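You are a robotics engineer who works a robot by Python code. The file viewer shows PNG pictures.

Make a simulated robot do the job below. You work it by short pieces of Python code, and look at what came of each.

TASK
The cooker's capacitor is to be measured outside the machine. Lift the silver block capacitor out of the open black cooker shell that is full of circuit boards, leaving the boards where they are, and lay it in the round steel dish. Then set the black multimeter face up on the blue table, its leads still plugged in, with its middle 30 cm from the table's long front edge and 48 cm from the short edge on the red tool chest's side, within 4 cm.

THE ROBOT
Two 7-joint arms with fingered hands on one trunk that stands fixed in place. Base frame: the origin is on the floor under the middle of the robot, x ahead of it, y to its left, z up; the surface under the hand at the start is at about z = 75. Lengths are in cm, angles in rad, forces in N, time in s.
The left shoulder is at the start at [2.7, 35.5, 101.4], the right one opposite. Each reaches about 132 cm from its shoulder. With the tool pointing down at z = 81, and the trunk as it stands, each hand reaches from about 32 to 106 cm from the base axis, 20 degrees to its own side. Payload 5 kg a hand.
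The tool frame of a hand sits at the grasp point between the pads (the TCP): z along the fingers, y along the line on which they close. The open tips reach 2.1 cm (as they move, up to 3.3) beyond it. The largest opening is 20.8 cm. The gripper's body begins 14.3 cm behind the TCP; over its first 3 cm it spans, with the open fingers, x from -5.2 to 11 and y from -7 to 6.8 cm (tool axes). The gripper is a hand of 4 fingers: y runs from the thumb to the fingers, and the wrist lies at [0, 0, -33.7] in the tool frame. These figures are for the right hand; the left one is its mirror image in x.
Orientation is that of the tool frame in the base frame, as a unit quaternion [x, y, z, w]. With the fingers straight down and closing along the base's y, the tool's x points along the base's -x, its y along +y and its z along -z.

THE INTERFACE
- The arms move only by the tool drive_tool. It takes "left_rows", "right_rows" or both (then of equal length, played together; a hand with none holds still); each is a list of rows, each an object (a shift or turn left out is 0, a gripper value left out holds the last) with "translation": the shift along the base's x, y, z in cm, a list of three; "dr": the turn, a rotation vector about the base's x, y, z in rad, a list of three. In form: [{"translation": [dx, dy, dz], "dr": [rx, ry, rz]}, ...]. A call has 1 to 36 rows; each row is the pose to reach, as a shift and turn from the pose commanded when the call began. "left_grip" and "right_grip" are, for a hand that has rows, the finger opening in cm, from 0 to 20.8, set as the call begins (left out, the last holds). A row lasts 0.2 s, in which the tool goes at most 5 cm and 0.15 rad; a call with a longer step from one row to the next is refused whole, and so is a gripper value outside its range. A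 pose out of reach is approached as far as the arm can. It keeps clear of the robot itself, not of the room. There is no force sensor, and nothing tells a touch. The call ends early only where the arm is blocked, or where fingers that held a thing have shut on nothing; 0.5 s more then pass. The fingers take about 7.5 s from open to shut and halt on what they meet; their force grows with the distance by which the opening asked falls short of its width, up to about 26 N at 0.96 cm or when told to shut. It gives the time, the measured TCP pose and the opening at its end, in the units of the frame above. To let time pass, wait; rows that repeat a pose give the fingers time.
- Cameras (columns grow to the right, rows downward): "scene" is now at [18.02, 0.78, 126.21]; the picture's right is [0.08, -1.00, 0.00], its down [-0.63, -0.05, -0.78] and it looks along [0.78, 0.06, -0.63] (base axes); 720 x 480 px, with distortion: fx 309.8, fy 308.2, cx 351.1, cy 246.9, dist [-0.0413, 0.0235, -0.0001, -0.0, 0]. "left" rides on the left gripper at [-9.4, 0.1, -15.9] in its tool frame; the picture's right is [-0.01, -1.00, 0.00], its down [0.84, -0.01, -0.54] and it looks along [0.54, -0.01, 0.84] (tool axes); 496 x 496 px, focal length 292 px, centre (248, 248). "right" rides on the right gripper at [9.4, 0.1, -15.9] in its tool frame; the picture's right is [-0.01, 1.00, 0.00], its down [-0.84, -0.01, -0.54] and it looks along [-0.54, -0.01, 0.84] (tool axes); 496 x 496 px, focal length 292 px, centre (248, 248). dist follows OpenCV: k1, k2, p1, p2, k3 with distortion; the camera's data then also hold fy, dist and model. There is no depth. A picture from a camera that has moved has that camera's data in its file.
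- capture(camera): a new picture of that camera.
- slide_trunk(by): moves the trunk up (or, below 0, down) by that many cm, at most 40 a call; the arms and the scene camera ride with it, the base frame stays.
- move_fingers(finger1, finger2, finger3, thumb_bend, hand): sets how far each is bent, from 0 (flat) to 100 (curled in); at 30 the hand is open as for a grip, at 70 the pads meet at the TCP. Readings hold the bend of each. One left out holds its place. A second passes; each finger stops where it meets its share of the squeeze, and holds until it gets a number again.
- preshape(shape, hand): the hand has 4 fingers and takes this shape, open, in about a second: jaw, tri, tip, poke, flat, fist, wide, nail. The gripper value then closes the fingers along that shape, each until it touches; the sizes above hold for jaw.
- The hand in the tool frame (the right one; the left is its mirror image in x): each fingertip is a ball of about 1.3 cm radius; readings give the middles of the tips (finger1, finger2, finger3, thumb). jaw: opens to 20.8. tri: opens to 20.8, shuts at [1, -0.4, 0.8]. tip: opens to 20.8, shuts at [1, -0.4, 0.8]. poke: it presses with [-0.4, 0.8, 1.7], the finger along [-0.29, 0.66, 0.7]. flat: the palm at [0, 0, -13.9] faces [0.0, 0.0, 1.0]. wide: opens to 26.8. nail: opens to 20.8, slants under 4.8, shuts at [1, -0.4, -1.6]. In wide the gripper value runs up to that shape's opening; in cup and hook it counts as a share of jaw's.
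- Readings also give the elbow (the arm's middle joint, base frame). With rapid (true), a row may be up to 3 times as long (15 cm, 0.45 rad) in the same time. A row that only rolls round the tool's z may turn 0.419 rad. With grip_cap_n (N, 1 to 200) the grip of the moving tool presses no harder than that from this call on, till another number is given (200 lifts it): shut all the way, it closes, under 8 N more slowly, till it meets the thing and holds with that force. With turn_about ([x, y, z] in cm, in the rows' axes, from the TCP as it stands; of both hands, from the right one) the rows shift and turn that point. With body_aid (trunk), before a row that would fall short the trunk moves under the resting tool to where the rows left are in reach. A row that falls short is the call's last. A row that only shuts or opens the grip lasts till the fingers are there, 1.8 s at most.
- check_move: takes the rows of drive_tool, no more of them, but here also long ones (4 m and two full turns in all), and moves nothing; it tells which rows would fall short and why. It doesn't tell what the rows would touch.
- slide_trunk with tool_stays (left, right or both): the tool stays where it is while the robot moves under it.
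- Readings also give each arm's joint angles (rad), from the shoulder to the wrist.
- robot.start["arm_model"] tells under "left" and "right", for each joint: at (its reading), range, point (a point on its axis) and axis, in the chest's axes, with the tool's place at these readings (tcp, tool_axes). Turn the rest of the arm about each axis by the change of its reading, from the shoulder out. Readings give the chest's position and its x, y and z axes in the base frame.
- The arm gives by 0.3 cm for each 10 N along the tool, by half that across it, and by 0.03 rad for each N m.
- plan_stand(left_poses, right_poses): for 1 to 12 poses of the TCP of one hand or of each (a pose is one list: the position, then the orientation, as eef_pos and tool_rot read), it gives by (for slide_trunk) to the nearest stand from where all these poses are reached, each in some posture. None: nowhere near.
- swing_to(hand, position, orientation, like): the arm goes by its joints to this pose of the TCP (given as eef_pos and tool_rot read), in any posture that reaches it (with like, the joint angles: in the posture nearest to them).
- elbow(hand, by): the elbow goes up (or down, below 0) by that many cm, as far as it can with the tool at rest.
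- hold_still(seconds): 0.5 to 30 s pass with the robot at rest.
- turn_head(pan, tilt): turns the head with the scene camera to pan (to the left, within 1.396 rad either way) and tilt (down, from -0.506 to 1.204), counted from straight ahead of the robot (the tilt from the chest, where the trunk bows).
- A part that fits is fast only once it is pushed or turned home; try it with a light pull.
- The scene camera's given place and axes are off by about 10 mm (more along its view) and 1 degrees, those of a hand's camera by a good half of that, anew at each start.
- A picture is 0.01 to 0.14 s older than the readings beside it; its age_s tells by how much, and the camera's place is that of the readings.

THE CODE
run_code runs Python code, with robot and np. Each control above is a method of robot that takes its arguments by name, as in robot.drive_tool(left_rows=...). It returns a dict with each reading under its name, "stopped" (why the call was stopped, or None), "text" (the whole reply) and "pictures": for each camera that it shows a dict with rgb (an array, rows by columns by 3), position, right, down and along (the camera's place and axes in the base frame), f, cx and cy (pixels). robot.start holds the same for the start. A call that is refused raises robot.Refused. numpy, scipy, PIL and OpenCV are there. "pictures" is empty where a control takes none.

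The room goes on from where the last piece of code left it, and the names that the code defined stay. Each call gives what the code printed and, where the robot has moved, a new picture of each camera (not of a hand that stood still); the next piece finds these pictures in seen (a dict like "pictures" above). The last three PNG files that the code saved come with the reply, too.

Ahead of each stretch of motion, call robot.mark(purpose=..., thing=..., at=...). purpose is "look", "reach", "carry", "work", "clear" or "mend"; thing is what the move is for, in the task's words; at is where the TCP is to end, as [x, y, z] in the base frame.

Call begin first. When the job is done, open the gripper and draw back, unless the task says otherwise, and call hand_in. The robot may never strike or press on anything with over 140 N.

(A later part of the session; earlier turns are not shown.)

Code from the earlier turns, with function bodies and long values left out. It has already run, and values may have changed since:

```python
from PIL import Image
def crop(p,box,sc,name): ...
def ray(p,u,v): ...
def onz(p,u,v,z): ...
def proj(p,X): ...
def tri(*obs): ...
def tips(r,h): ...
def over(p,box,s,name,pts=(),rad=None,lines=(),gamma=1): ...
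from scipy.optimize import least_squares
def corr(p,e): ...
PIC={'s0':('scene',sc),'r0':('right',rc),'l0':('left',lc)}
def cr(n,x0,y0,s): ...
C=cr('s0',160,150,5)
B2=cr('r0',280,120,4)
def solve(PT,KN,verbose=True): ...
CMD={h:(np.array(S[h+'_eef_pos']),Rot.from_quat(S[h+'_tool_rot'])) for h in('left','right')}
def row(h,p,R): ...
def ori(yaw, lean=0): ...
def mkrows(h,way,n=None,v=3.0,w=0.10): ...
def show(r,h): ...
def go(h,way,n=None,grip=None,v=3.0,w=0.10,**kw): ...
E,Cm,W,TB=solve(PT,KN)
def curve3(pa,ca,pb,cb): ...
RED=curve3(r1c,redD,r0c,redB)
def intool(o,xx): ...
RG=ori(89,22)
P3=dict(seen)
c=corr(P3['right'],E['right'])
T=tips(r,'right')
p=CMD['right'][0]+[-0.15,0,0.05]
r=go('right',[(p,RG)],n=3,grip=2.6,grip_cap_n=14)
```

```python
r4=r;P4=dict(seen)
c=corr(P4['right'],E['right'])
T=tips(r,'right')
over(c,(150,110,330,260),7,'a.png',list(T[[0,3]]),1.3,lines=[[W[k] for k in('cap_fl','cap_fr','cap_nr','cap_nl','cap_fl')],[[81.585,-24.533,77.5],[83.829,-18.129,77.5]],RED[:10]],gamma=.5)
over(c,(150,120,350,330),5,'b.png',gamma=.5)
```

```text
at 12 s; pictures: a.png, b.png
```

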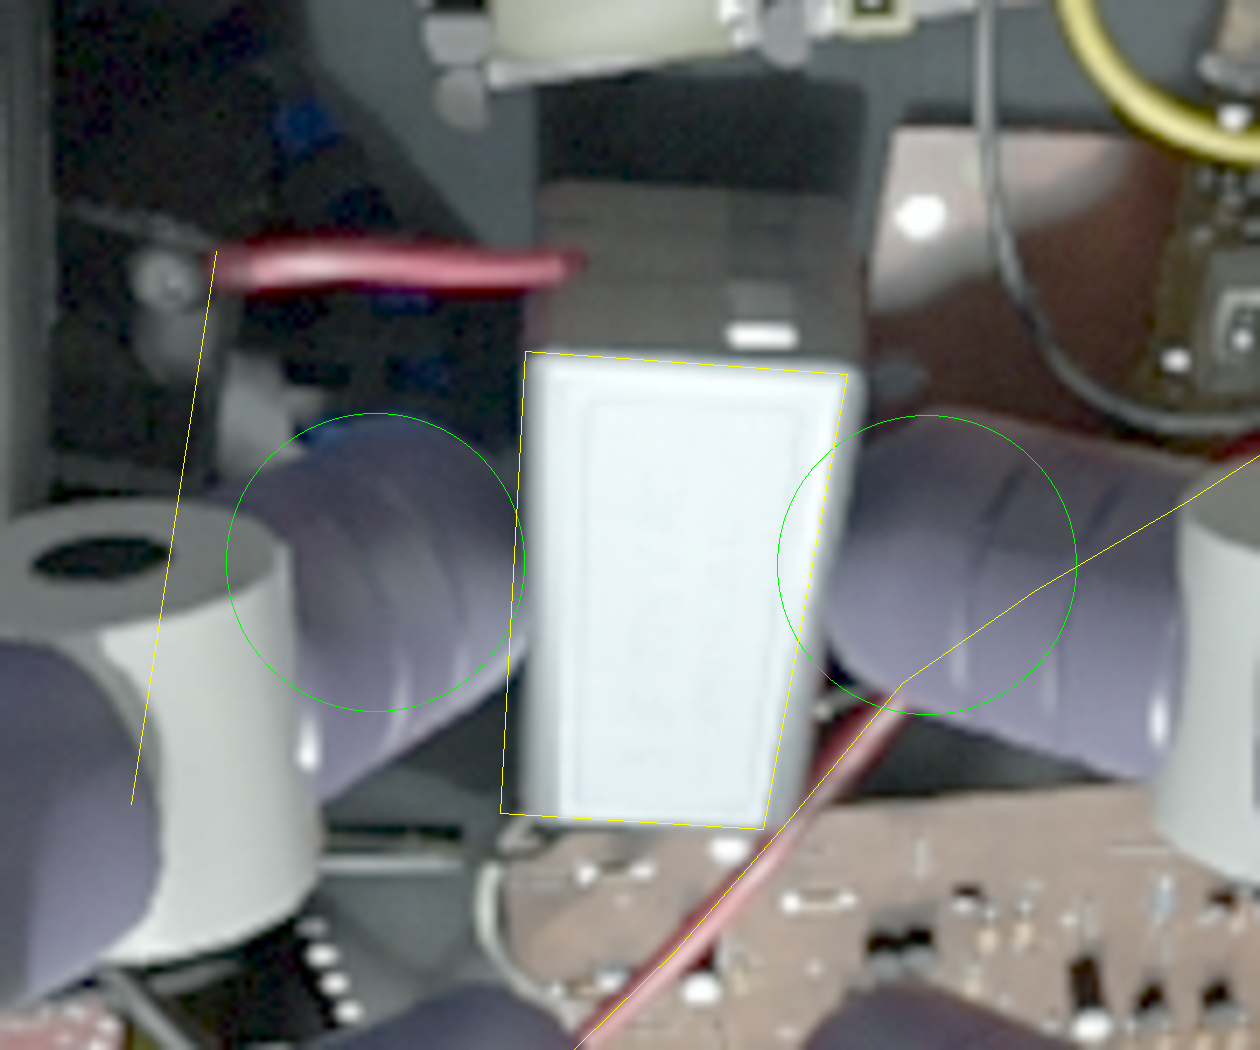

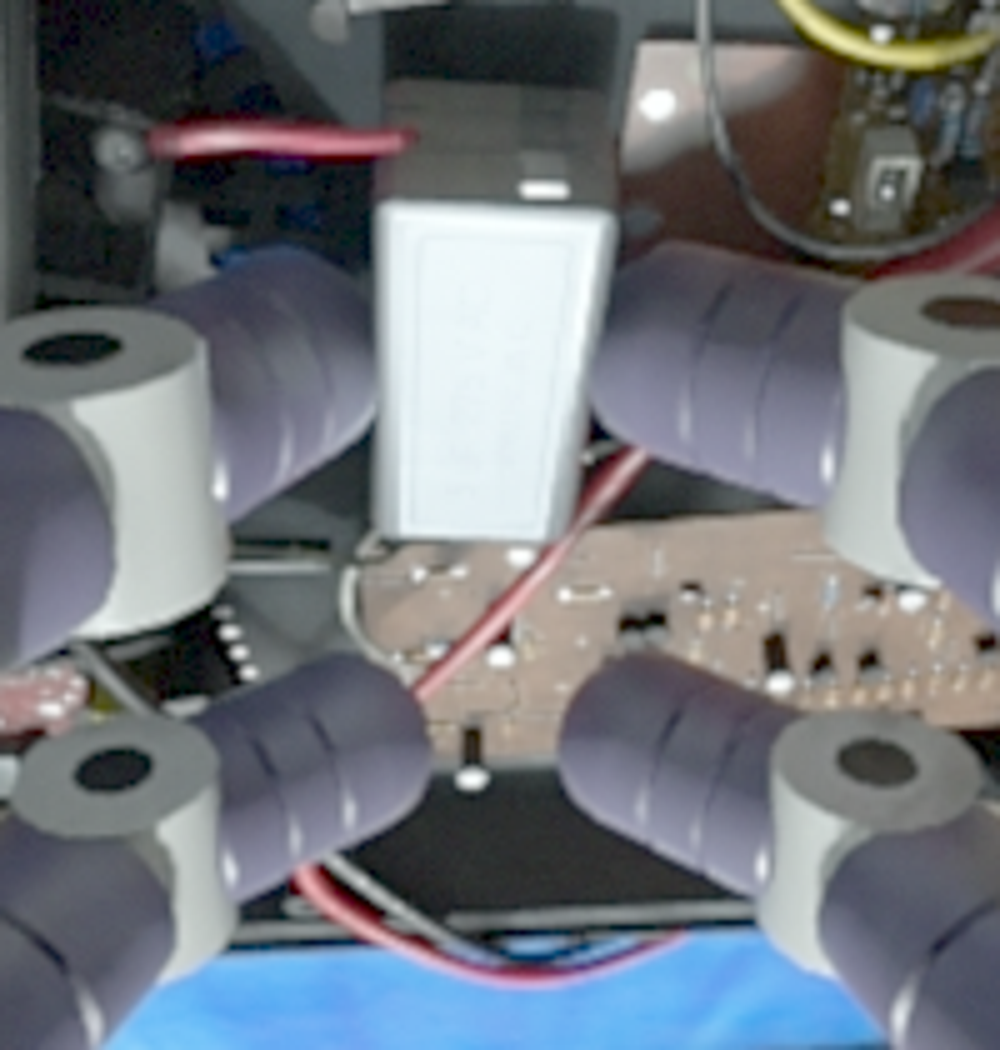

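```python
p=CMD['right'][0]+[0.1,0,0.25]
r=go('right',[(p,RG)],n=3,grip=1.7,grip_cap_n=14)
robot.mark(purpose='carry',thing='silver block capacitor',at=[104.5,5,79])
r=go('right',[(p+[0,0,8],RG)],n=11)
```

```text
t 13.5 stopped None
  eef_pos [78.37, -19.17, 79.45]
  tool_rot [-0.688, 0.701, 0.134, 0.133]
  width 2.19
  bend [66.0, 71.0, 71.0, 65.0]
  fingertips [[2.97, 2.38, 0.76], [-2.94, 1.06, 0.24], [-2.84, -1.12, 0.31], [2.93, -2.3, 0.76]]
  joint angles [1.522, 0.646, -1.26, 1.517, 1.738, -1.539, -2.244]
  elbow [45.27, -63.4, 99.0]
  tips [[75.94, -21.6, 77.65], [77.36, -16.33, 80.32], [79.54, -16.44, 80.21], [80.62, -21.65, 77.65]] chest [0.71, 0.03, 101.31]
t 16.1 stopped None
  eef_pos [78.34, -19.05, 87.46]
  tool_rot [-0.688, 0.7, 0.135, 0.134]
  width 2.27
  bend [65.0, 69.0, 69.0, 65.0]
  fingertips [[2.9, 2.49, 0.81], [-2.91, 1.71, 0.63], [-2.89, -1.53, 0.55], [2.85, -2.41, 0.84]]
  joint angles [1.6, 0.621, -1.222, 1.477, 1.785, -1.621, -2.225]
  elbow [46.36, -62.39, 102.6]
  tips [[75.8, -21.4, 85.64], [76.68, -16.09, 87.97], [79.92, -16.19, 88.02], [80.7, -21.42, 85.61]] chest [0.6, -0.12, 101.56]
at 16 s; pictures: scene, right
```

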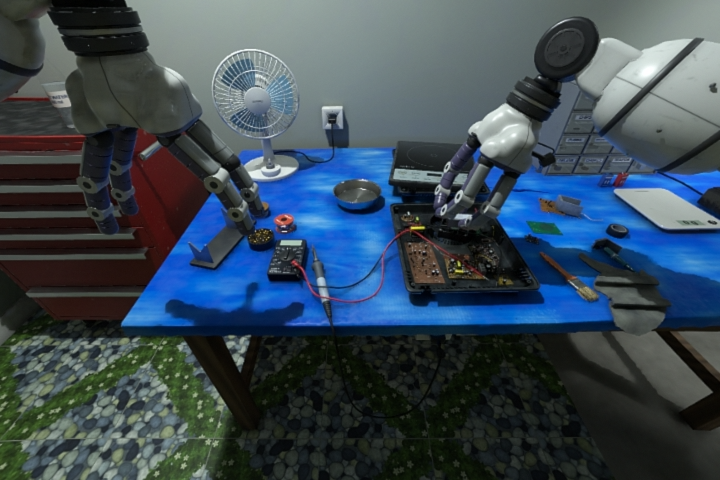

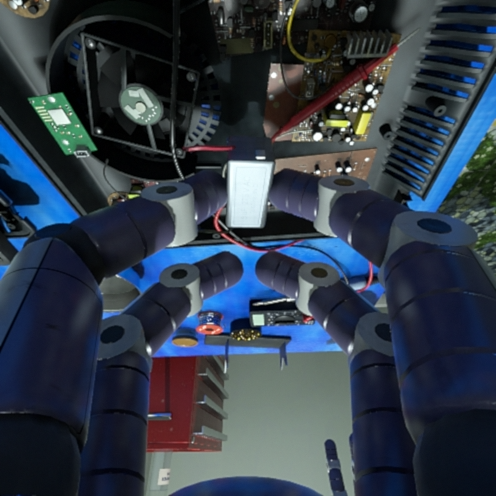

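```python
r5=r;P5=dict(seen)
c=corr(P5['right'],E['right'])
over(c,(140,60,380,280),5,'a.png',gamma=.5)
s=corr(P5['scene'],E['scene'])
over(s,(320,160,520,290),6,'b.png',gamma=.6)
# dish rim circle from scene + first hand picture
rimS=[C(*q) for q in[(866,205),(1105,205),(985,143),(985,268),(900,163),(1070,165),(900,248),(1070,250)]]
rimR=[B2(*q) for q in[(100,1085),(392,1055),(270,983),(220,1153),(150,1018),(350,1000),(340,1120),(140,1133)]]
def rr(x): return [np.linalg.norm(onz(Cm[n],u,v,x[2])[:2]-x[:2])-x[3] for n,u,v in rimS+rimR]
o=least_squares(rr,[102,4,78.5,7.4]); print(o.x,o.fun); DI=o.x
th=np.linspace(0,2*np.pi,60); circ=lambda x,y,z,r:np.c_[x+r*np.cos(th),y+r*np.sin(th),z+0*th]
over(Cm['r0'],(290,340,390,420),10,'c.png',pts=[[DI[0],DI[1],74.9]],lines=[circ(*DI),circ(DI[0],DI[1],74.9,6)],gamma=.7)
```

```text
[102.762   4.51   78.48    7.521] [-0.253  0.002  0.012  0.523 -0.273 -0.434  0.036  0.433  0.006  0.103
 -0.237  0.464 -0.427 -0.209  0.198  0.056]
at 16 s; pictures: a.png, b.png, c.png
```

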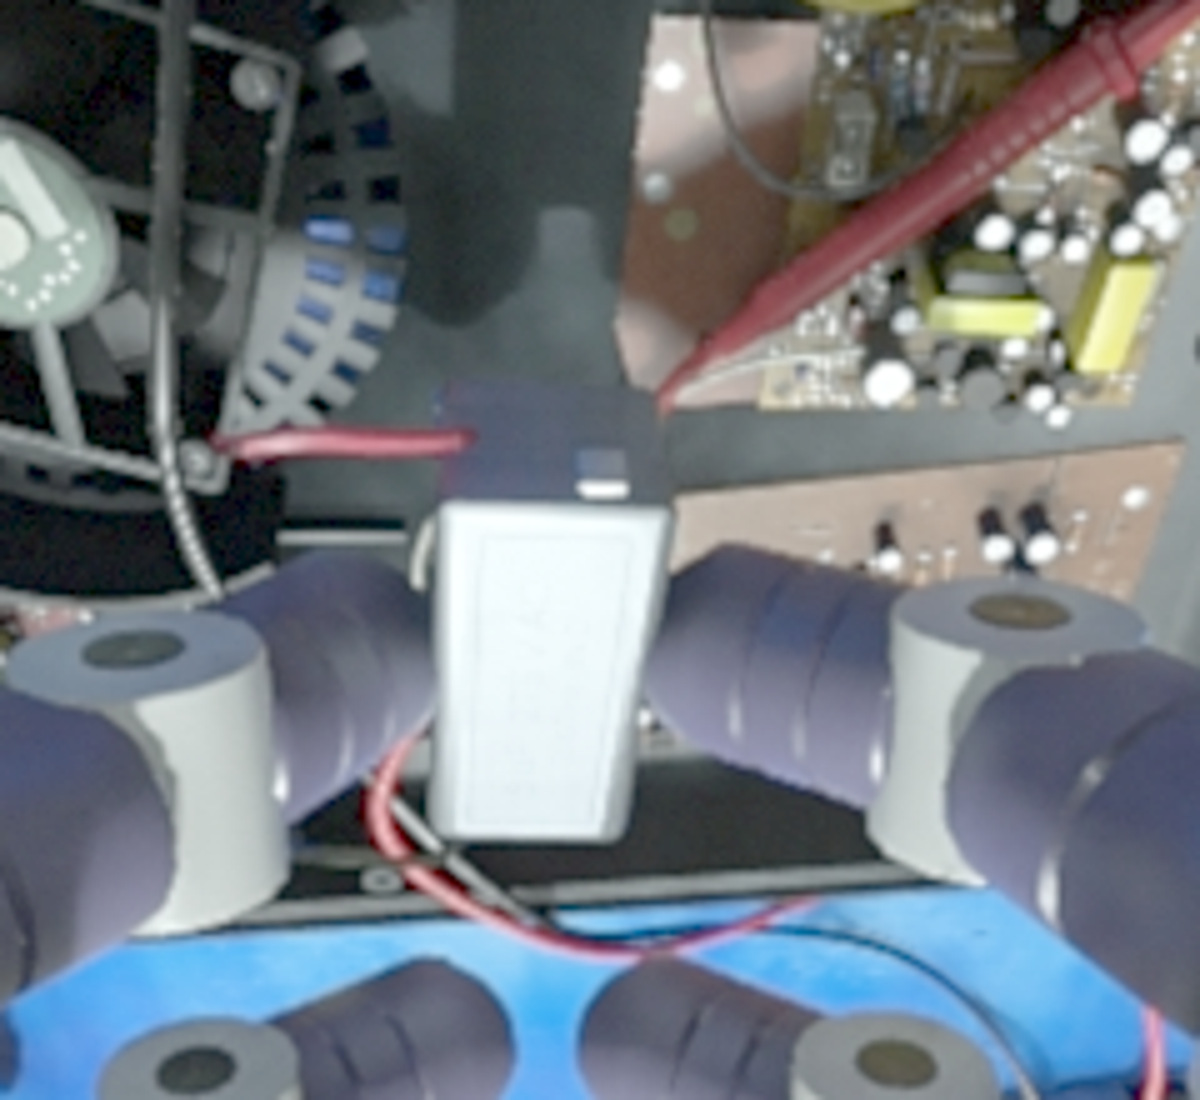

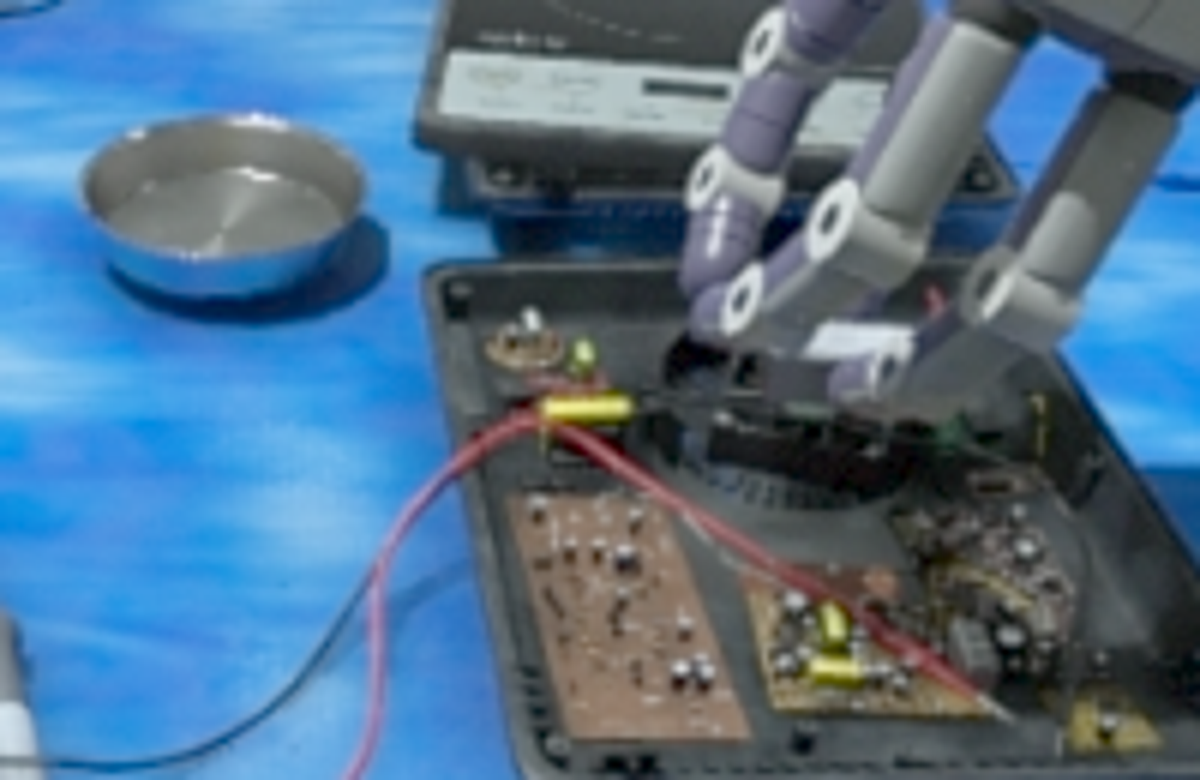

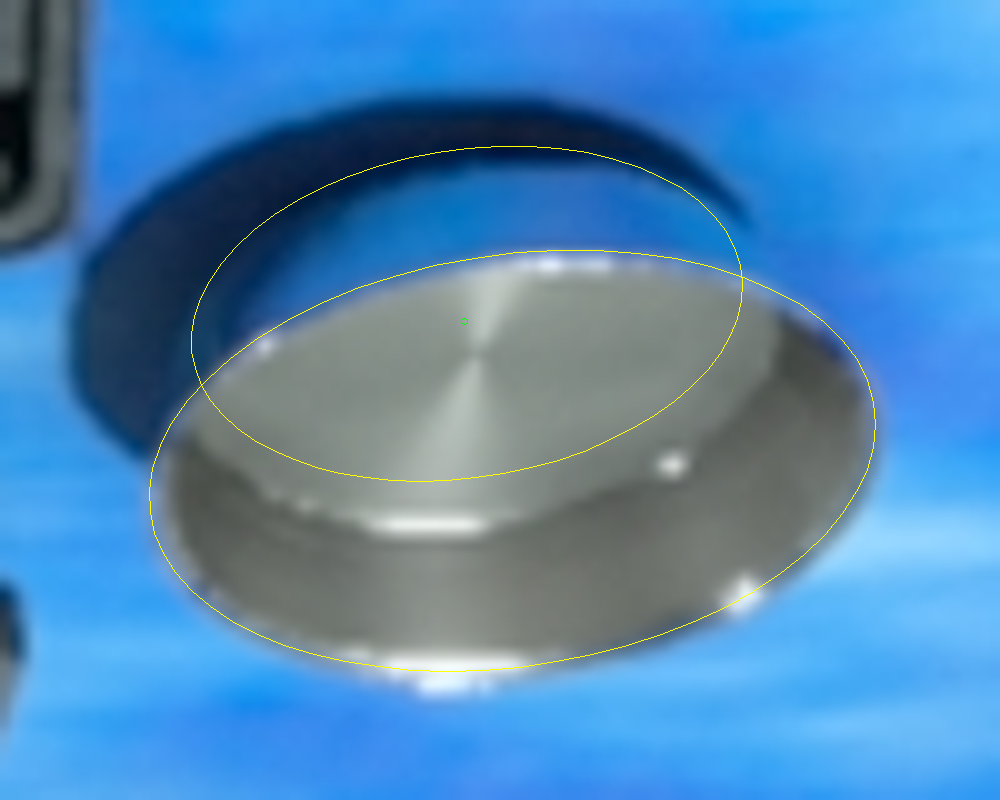

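```python
print('second cooker corner',tri((s,320+414/6,160+120/6),(Cm['r0'],292,399)))
PIN=np.array([2.88,0.04,0.82])
RD=ori(23,22)
way=[(np.array([88,-8,86.3])-ori(56,22).apply(PIN),ori(56,22)),(np.array([102.3,3.9,83])-RD.apply(PIN),RD)]
rows=mkrows('right',way,n=20)
ck=robot.check_move(right_rows=rows+[row('right',way[-1][0]+[0.5,0.2,-6],RD)])['text']; print(ck)
if ck.startswith('every row'):
    r=go('right',way,n=20)
```

```text
second cooker corner (array([104.61,  -5.65,  80.53]), [0.44, 0.44])
every row is in reach
right fingertips at the last pose, as now bent (base frame): [[101.8, 6.4, 77.0], [107.0, 7.7, 79.4], [108.3, 4.6, 79.3], [103.7, 1.8, 77.0]]
t 21.6 stopped None
  eef_pos [104.54, 4.64, 84.88]
  tool_rot [-0.195, 0.962, 0.038, 0.188]
  width 2.07
  bend [65.0, 69.0, 69.0, 66.0]
  fingertips [[2.9, 2.49, 0.81], [-2.93, 1.74, 0.53], [-2.88, -1.73, 0.6], [2.8, -2.3, 0.8]]
  joint angles [1.738, -0.225, -1.403, 0.302, 1.429, -1.358, -1.438]
  elbow [51.1, -20.72, 108.38]
  tips [[101.38, 6.01, 83.04], [106.55, 7.38, 85.49], [107.88, 4.17, 85.41], [103.32, 1.63, 83.09]] chest [0.81, -0.08, 101.33]
at 22 s; pictures: scene, right
```

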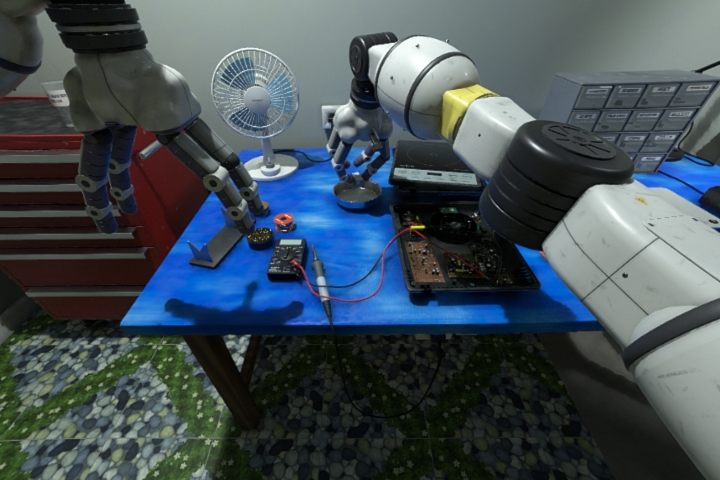

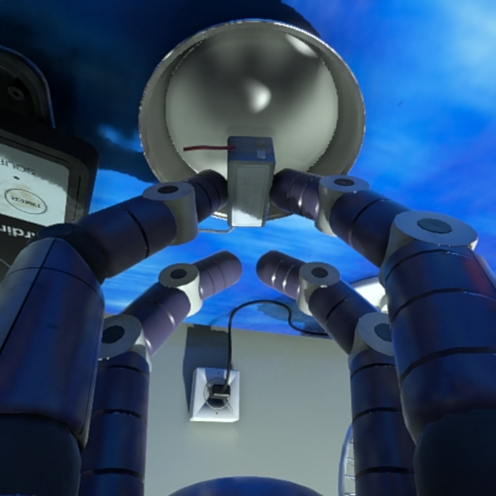

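```python
r6=r;P6=dict(seen)
c=corr(P6['right'],E['right'])
over(c,(125,5,385,255),5,'a.png',gamma=.6,lines=[circ(*DI)])
over(corr(P4['right'],E['right']),(210,120,290,200),12,'b.png',gamma=.5,lines=[[W['cap_fr']-[0,0,h],W['cap_nr']-[0,0,h]] for h in(0,2,2.5)])
```

```text
at 22 s; pictures: a.png, b.png
```

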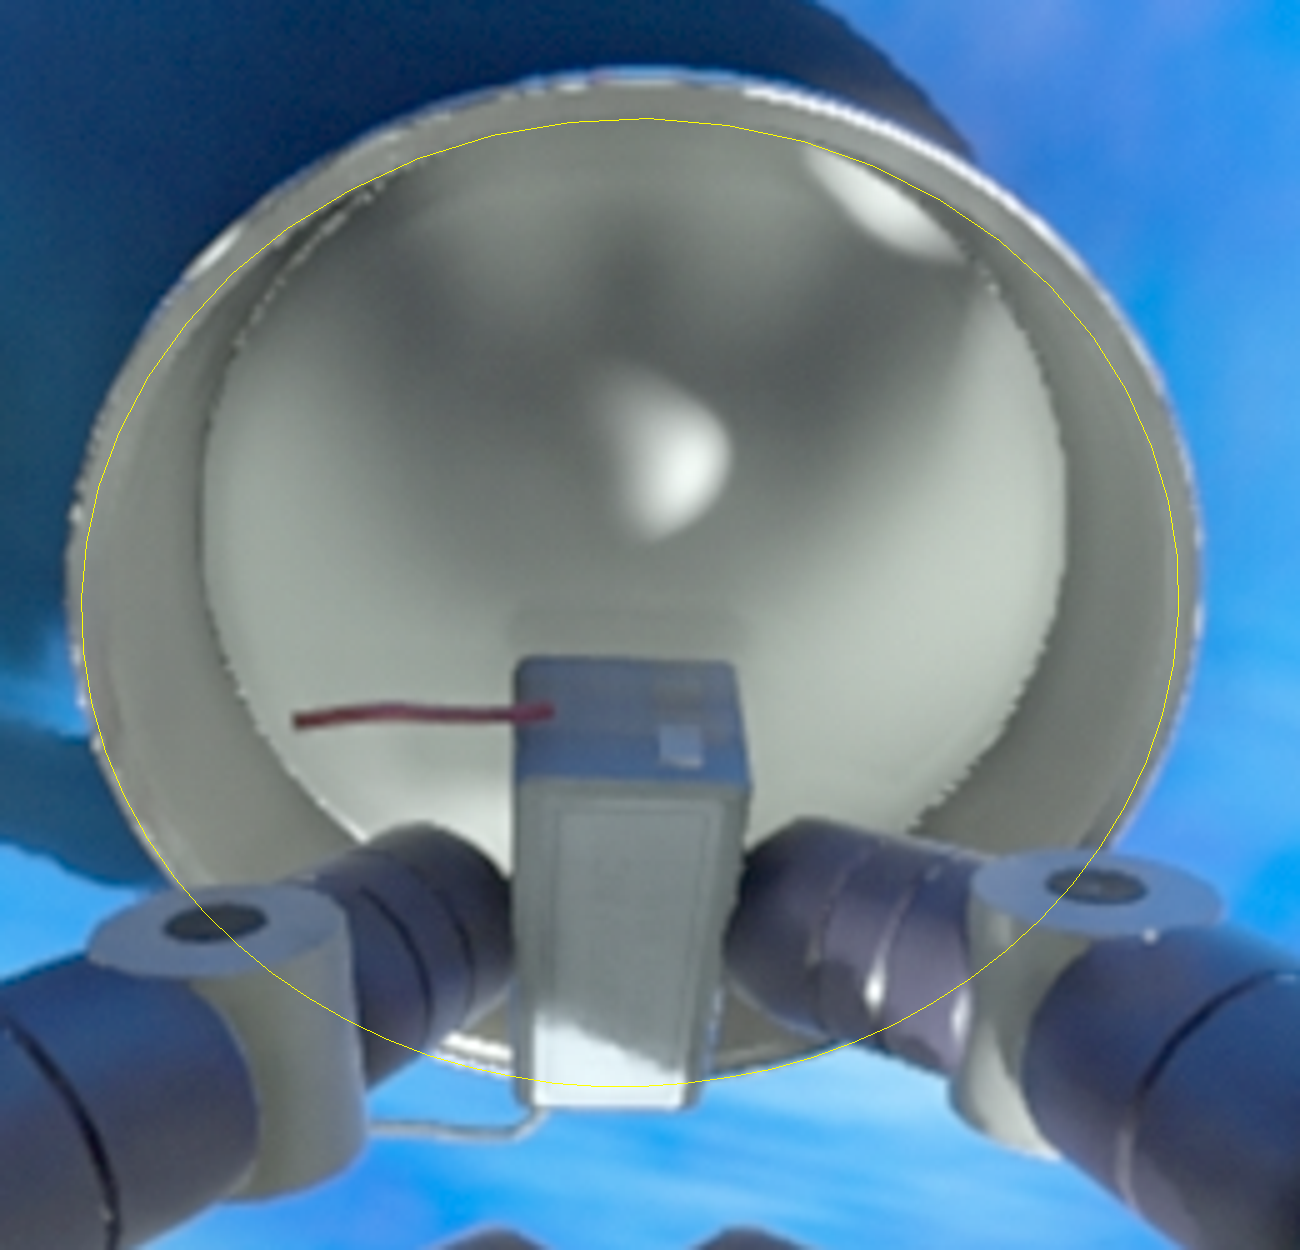

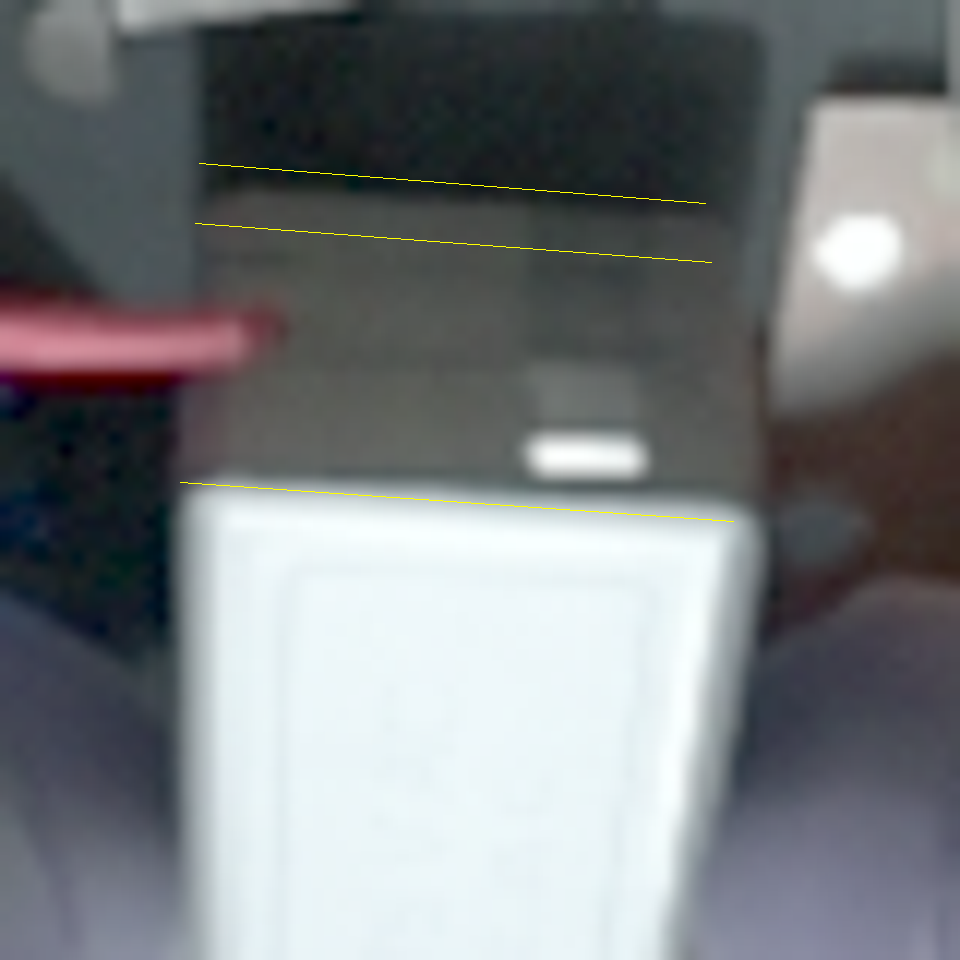

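```python
PIC['r6']=('right',P6['right']); Cm['r6']=c
G=cr('r6',125,5,5); H=cr('r0',290,340,10)
rimG=[G(*q) for q in[(640,66),(66,580),(1204,570),(195,262),(1050,212),(400,122),(870,108),(100,770),(1165,755),(730,1074),(450,1055),(1160,370),(105,400)]]
rimH=[H(*q) for q in[(570,257),(265,342),(155,500),(250,630),(440,680),(745,600),(880,430),(780,305)]]
floorG=[G(*q) for q in[(200,500),(1066,490),(240,340),(370,188),(990,285),(250,705),(1000,740),(920,825),(350,830)]]
floorH=[H(*q) for q in[(430,530),(275,495),(672,462),(780,340),(195,430)]]
def f(x):
    r=[np.linalg.norm(onz(Cm[n],u,v,x[2])[:2]-x[:2])-x[3] for n,u,v in rimG+rimH]
    r+=[np.linalg.norm(onz(Cm[n],u,v,x[4])[:2]-x[:2])-x[5] for n,u,v in floorG+floorH]
    r+=list(onz(Cm['r0'],*H(476,357)[1:],x[4])[:2]-x[:2])
    return r
o=least_squares(f,[102,4,78.5,7.4,75,6]); print(o.x,o.fun); DI=o.x
```

```text
[102.096   4.313  79.041   7.417  76.255   6.292] [ 0.016  0.048  0.001  0.011  0.06  -0.031  0.011  0.143  0.02   0.014
 -0.025  0.007  0.028  0.002  0.029 -0.041 -0.131  0.114 -0.138  0.012
 -0.15  -0.037 -0.052 -0.003 -0.002 -0.094 -0.091  0.073  0.065 -0.013
  0.093 -0.061 -0.045  0.133  0.034 -0.081 -0.039]
at 22 s; pictures: none, as the robot has not moved
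```

```python
s=corr(P5['scene'],E['scene'])
over(s,(325,170,395,220),16,'a.png',pts=[[DI[0],DI[1],DI[4]],[DI[0],DI[1],75]],lines=[circ(*DI[:4]),circ(DI[0],DI[1],DI[4],DI[5]),circ(DI[0],DI[1],74.8,5.8)],gamma=.7)
over(Cm['r0'],(290,340,390,420),10,'b.png',pts=[[DI[0],DI[1],DI[4]]],lines=[circ(*DI[:4]),circ(DI[0],DI[1],DI[4],DI[5]),circ(DI[0],DI[1],74.8,5.8)],gamma=.7)
```

```text
at 22 s; pictures: a.png, b.png
```

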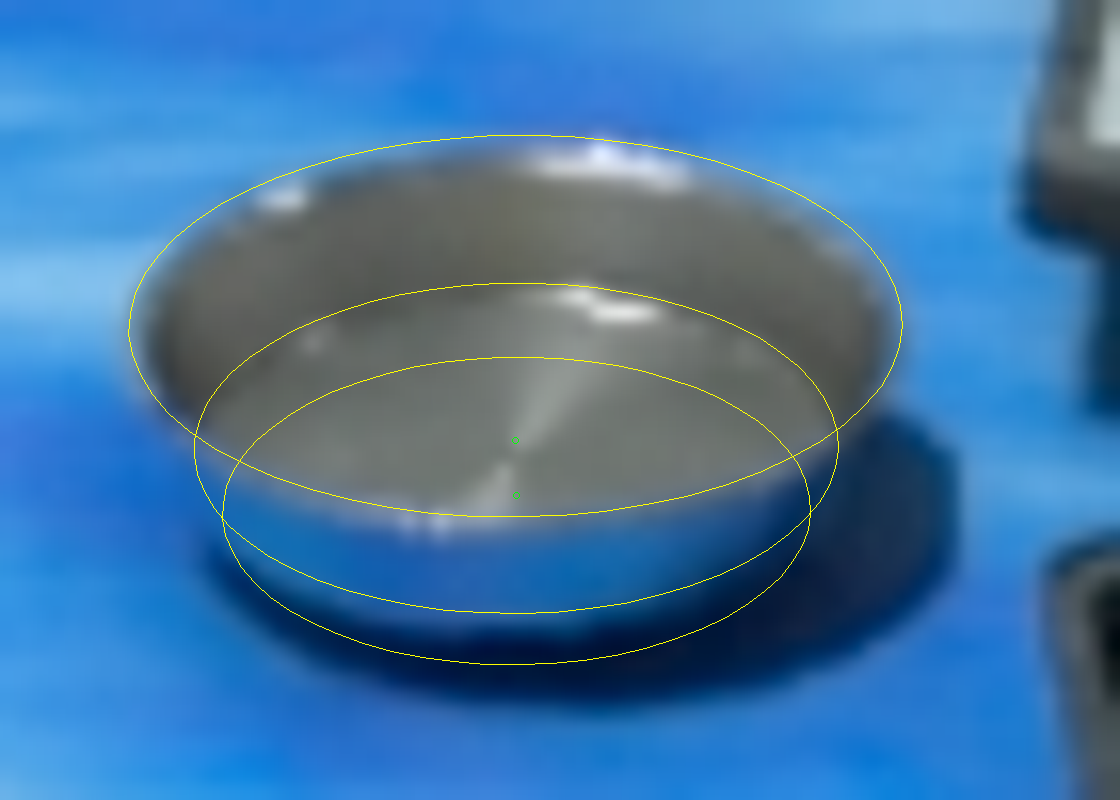

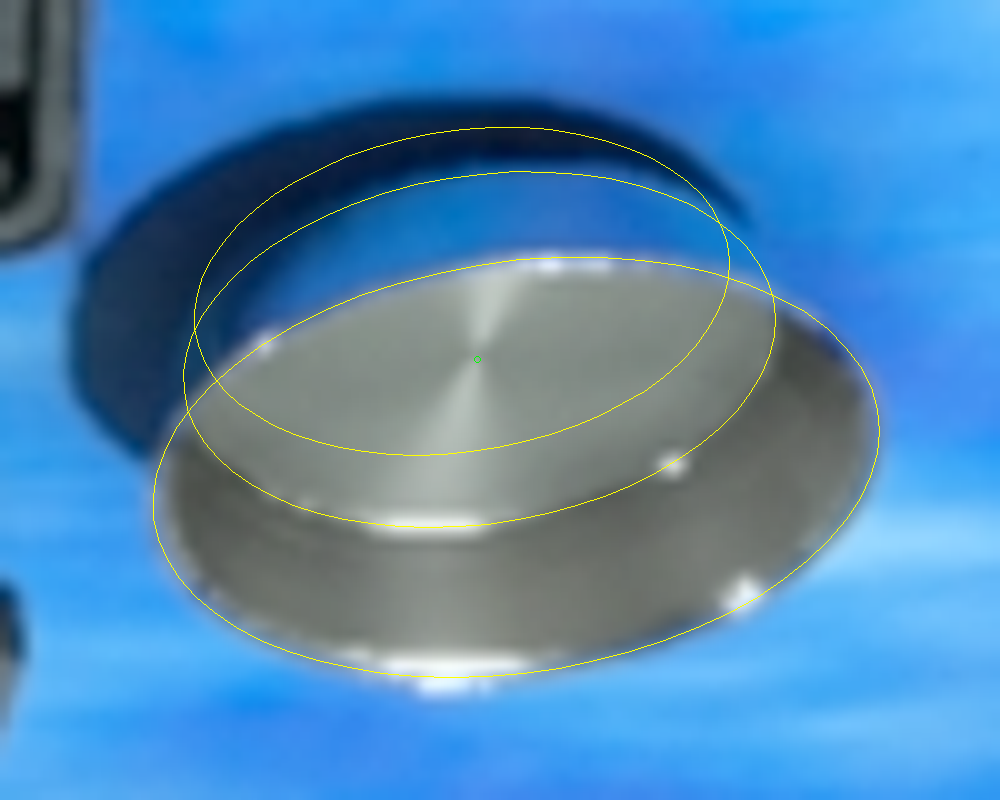

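```python
p=np.array([101.45,4.1,78.05])-RD.apply(PIN)
robot.mark(purpose='carry',thing='silver block capacitor',at=[float(v) for v in p]); print(p)
r=go('right',[(p,RD)],n=10)
r7=r;P7=dict(seen)
c=corr(P7['right'],E['right'])
over(c,(90,30,410,330),4,'a.png',gamma=.6,lines=[circ(*DI[:4]),circ(DI[0],DI[1],DI[4],DI[5])])
```

```text
[103.641   4.987  79.889]
t 24.1 stopped None
  eef_pos [103.74, 5.01, 80.13]
  tool_rot [-0.197, 0.962, 0.04, 0.186]
  width 2.06
  bend [66.0, 69.0, 69.0, 66.0]
  fingertips [[2.9, 2.49, 0.81], [-2.88, 1.64, 0.54], [-2.9, -1.63, 0.63], [2.8, -2.3, 0.8]]
  joint angles [1.681, -0.14, -1.45, 0.494, 1.429, -1.321, -1.335]
  elbow [52.24, -24.79, 105.83]
  tips [[100.56, 6.36, 78.3], [105.74, 7.65, 80.71], [107.07, 4.66, 80.62], [102.53, 2.0, 78.33]] chest [0.72, 0.04, 101.35]
at 24 s; pictures: scene, right, a.png
```

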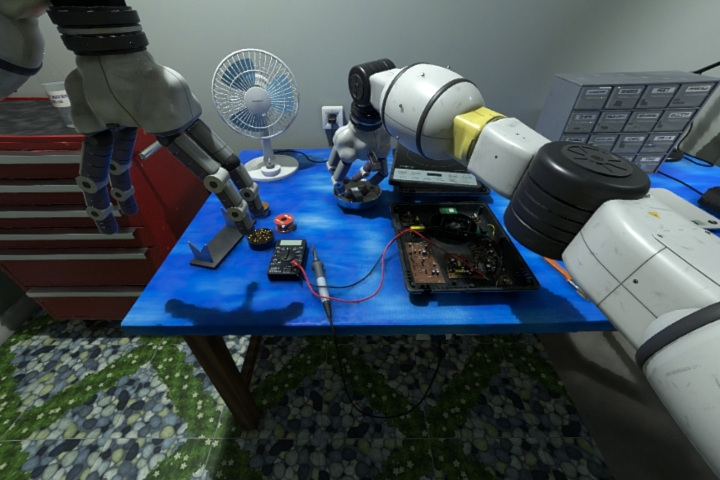

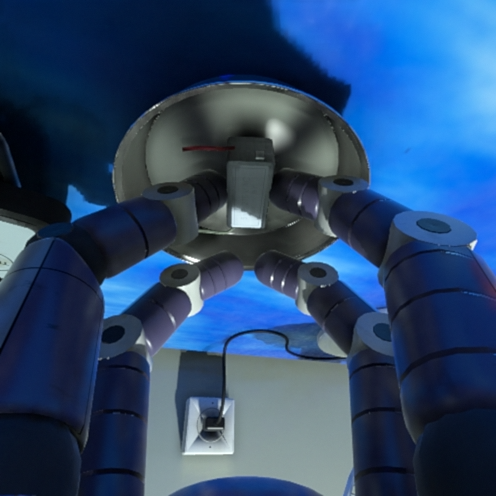

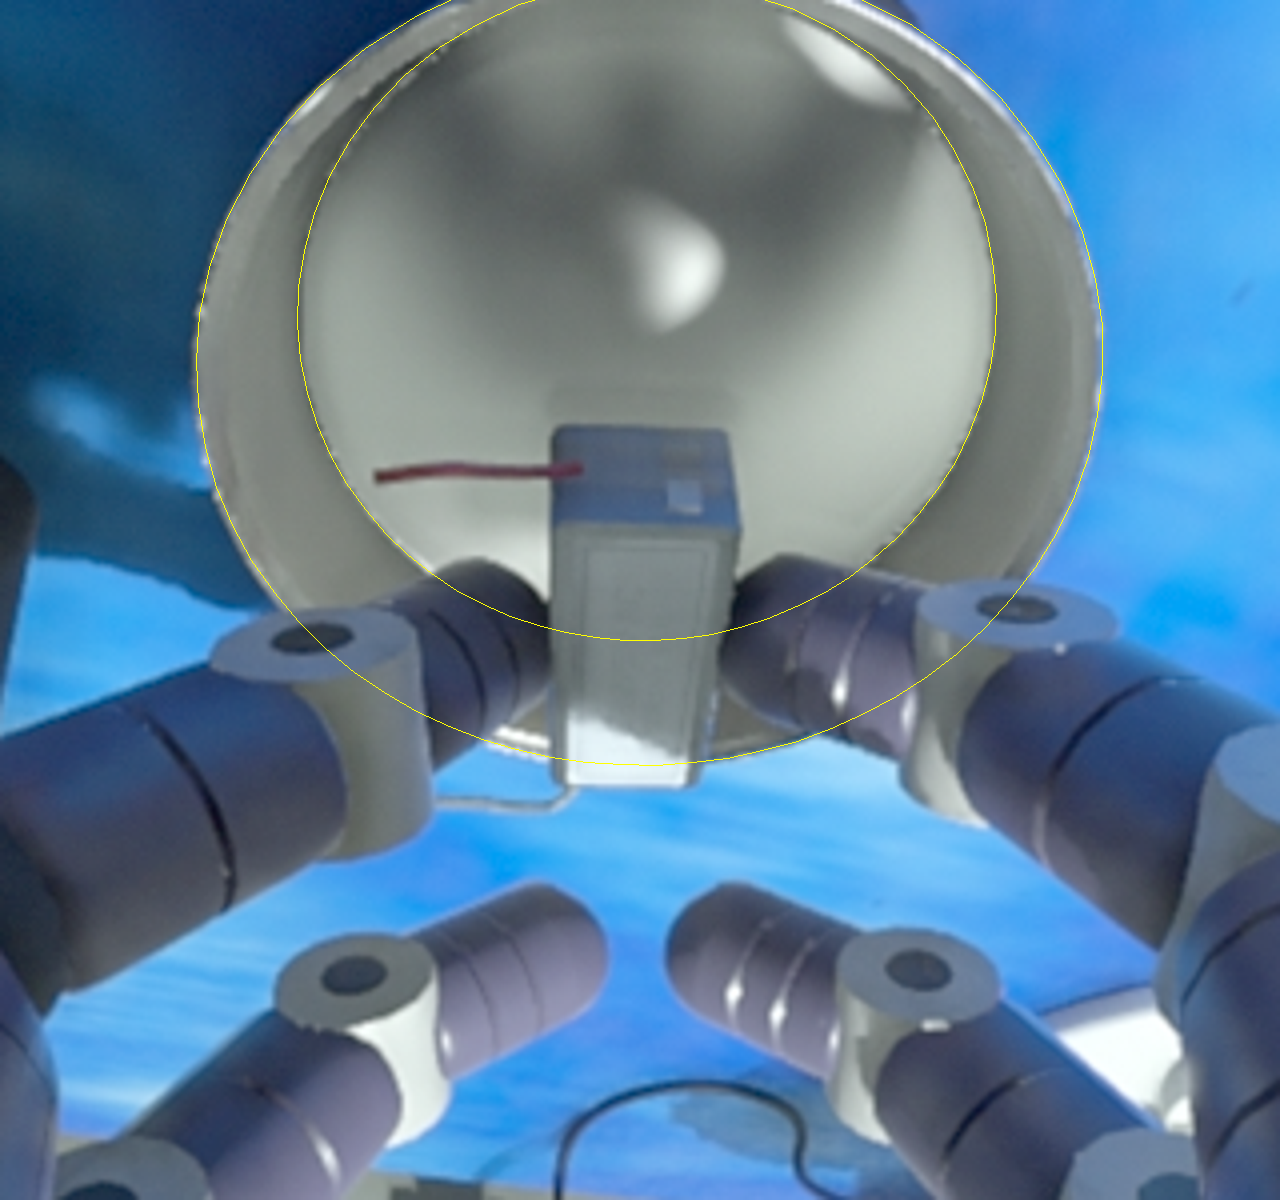

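```python
P7=dict(seen)
c=corr(P7['right'],E['right'])
over(c,(90,50,410,330),4,'a.png',gamma=.55,lines=[circ(*DI[:4]),circ(DI[0],DI[1],DI[4],DI[5])])
s=corr(P7['scene'],E['scene'])
over(s,(320,150,400,220),14,'b.png',gamma=.6)
a=np.hstack([P6['right']['rgb'][120:245,205:295],P7['right']['rgb'][120:245,205:295]])
Image.fromarray((255*(a/255.)**.55).astype(np.uint8)).resize((180*7,125*7),Image.BICUBIC).save('c.png')
```

```text
at 24 s; pictures: a.png, b.png, c.png
```

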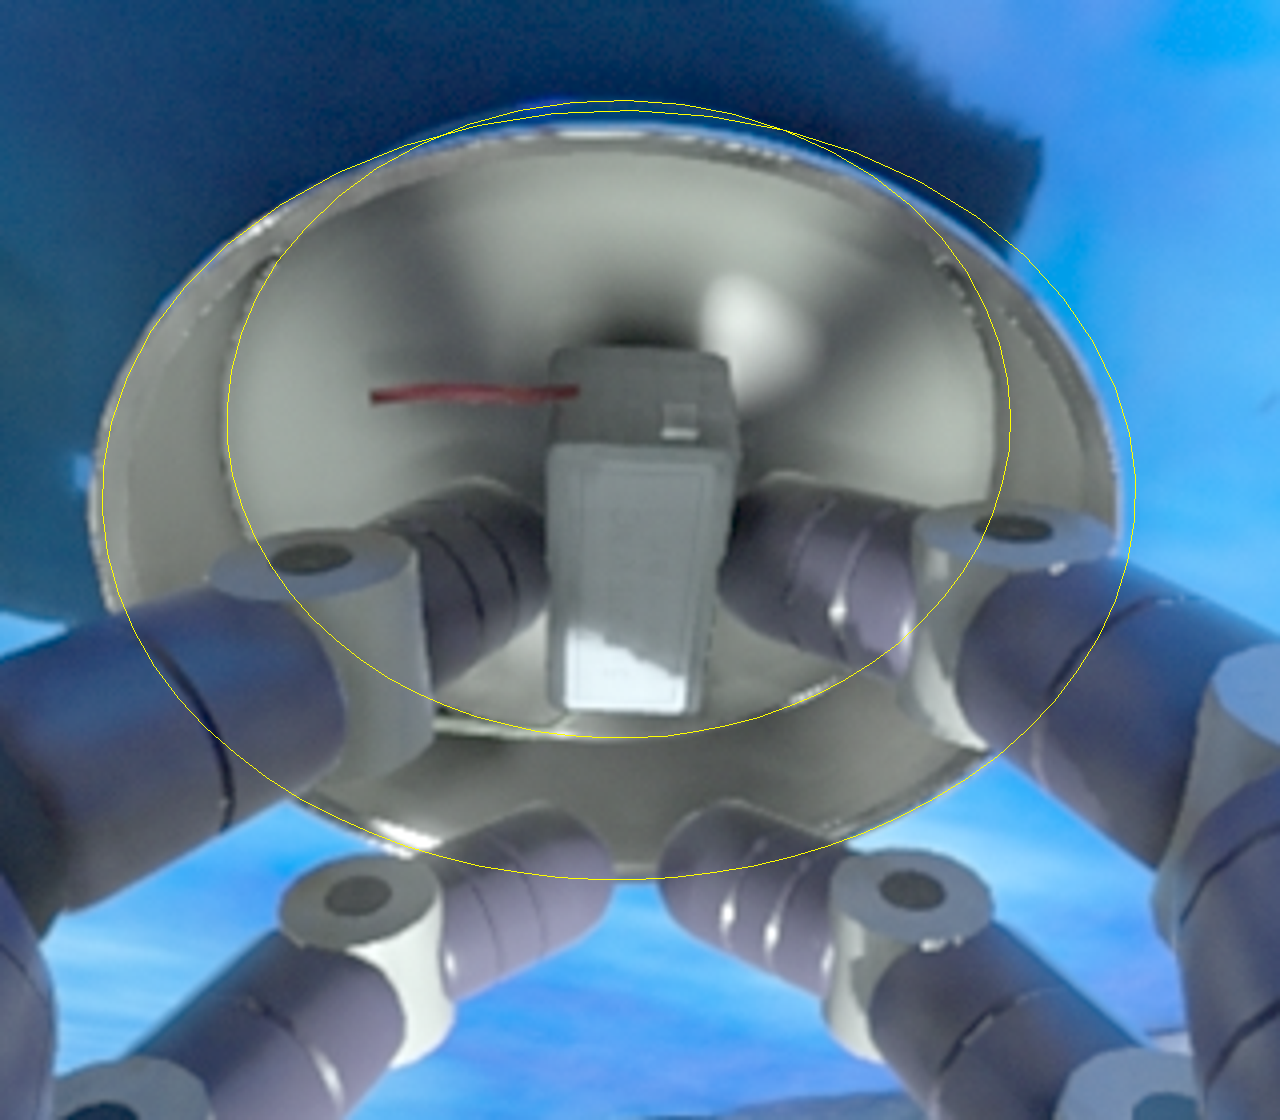

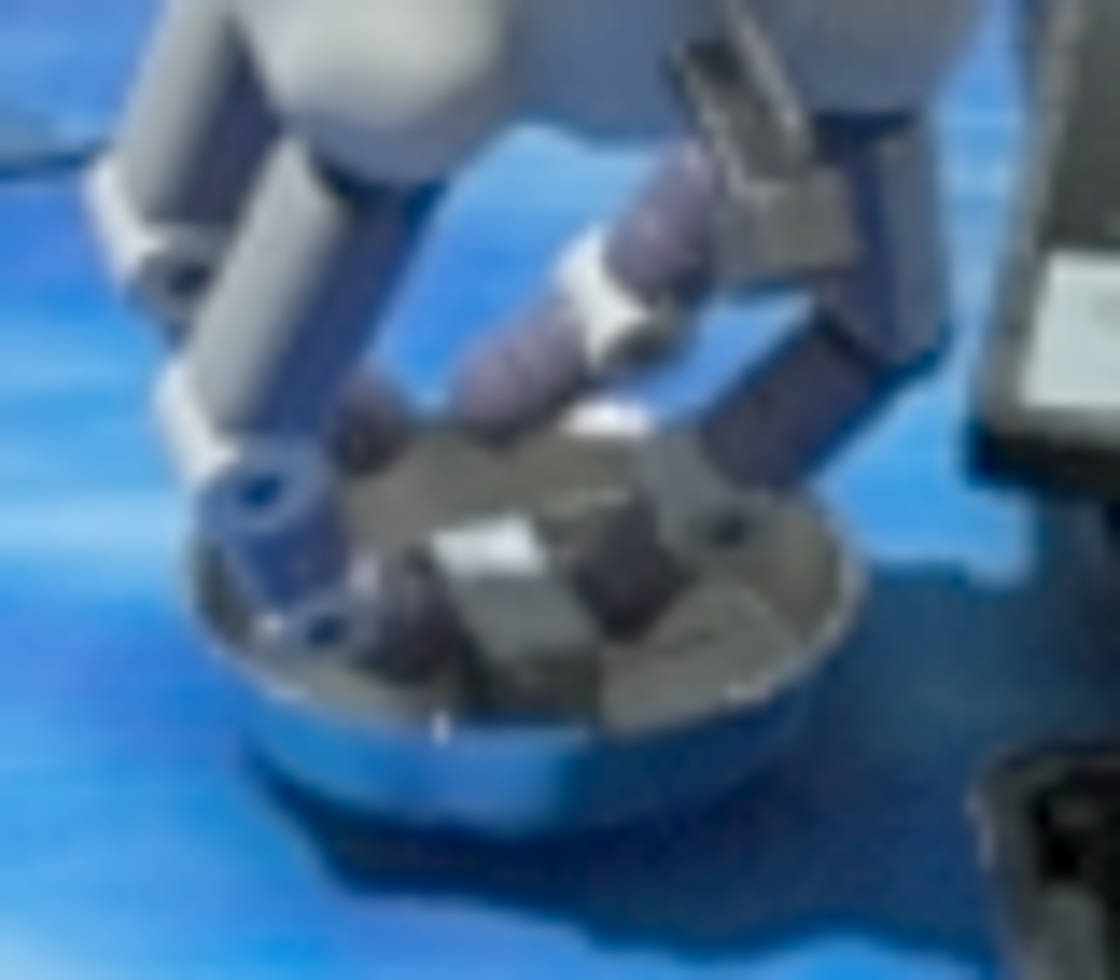

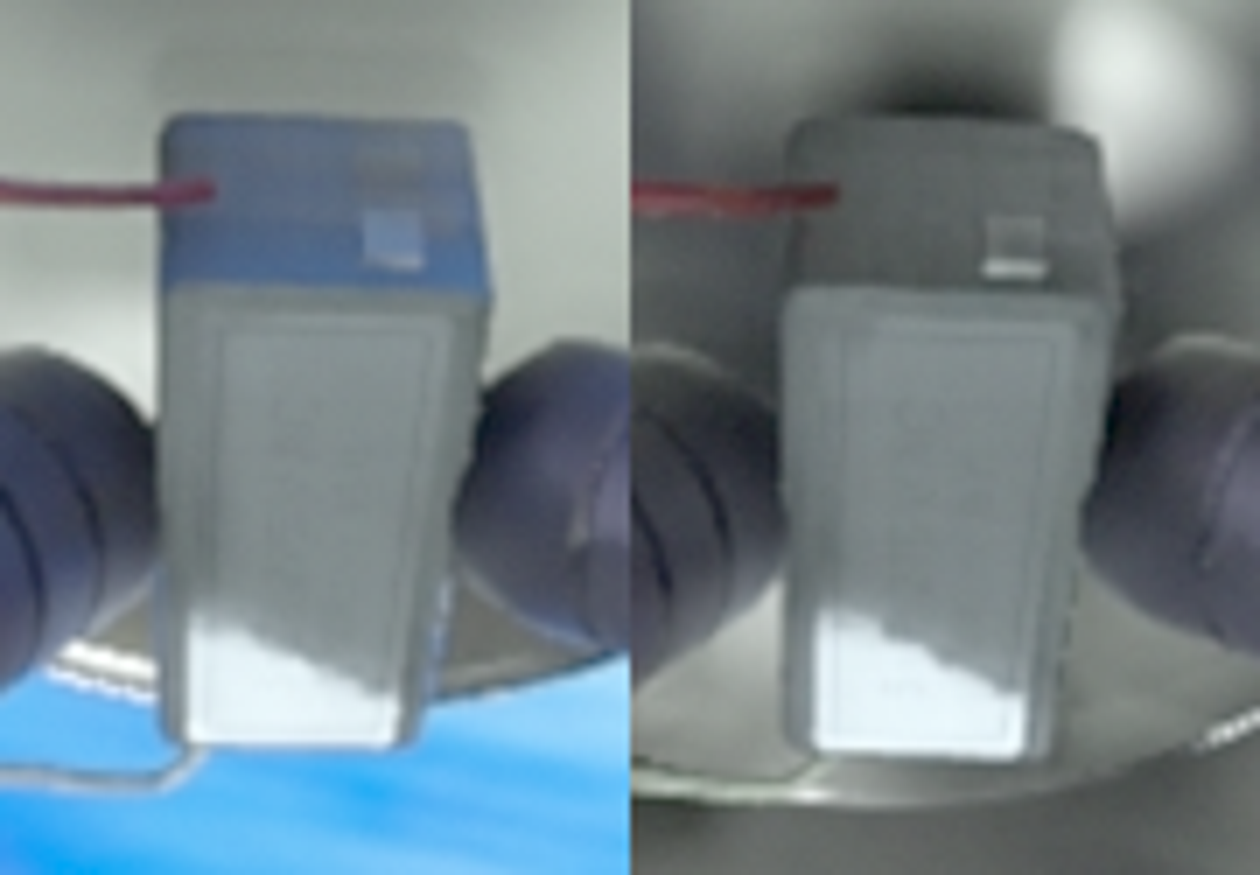

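```python
end=np.array([66,-24,97.]); RE=ori(58,18)
p=CMD['right'][0]
way=[(p+[-0.5,-0.2,6],RD),(np.array([94,-2,93.]),ori(28,22)),(end,RE)]
ck=robot.check_move(right_rows=mkrows('right',way))['text']; print(ck)
robot.mark(purpose='clear',thing='silver block capacitor',at=[float(v) for v in end])
r=go('right',[(p,RD)],n=1,grip=4.2)
if r['right_width']>3.5 and ck.startswith('every row'):
    r=go('right',way)
```

```text
every row is in reach
right fingertips at the last pose, as now bent (base frame): [[62.6, -24.8, 95.3], [66.2, -20.7, 97.3], [68.9, -22.4, 97.3], [66.6, -27.4, 95.3]]
t 25.6 stopped None
  eef_pos [103.79, 5.12, 79.83]
  tool_rot [-0.197, 0.962, 0.041, 0.185]
  width 3.98
  bend [65.0, 67.0, 67.0, 62.0]
  fingertips [[2.89, 2.68, 0.61], [-2.87, 2.23, 0.39], [-2.86, -2.31, 0.5], [2.94, -2.99, 0.55]]
  joint angles [1.677, -0.143, -1.449, 0.487, 1.431, -1.318, -1.339]
  elbow [52.48, -24.39, 105.67]
  tips [[100.47, 6.62, 78.2], [105.49, 8.27, 80.55], [107.31, 4.11, 80.42], [102.64, 1.39, 78.21]] chest [0.75, 0.05, 101.34]
t 31.2 stopped None
  eef_pos [66.25, -24.13, 97.23]
  tool_rot [-0.477, 0.865, 0.077, 0.138]
  width 4.25
  bend [62.0, 62.0, 62.0, 62.0]
  fingertips [[2.87, 3.43, 0.78], [-2.84, 3.47, 0.79], [-2.85, -3.42, 0.86], [2.87, -3.41, 0.82]]
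  joint angles [1.768, 0.812, -1.206, 1.869, 1.806, -1.677, -1.452]
  elbow [39.83, -69.95, 108.76]
  tips [[62.02, -24.4, 95.6], [64.89, -19.79, 97.37], [70.73, -23.44, 97.3], [67.81, -28.04, 95.55]] chest [0.86, -0.1, 101.42]
at 31 s; pictures: scene, right
```

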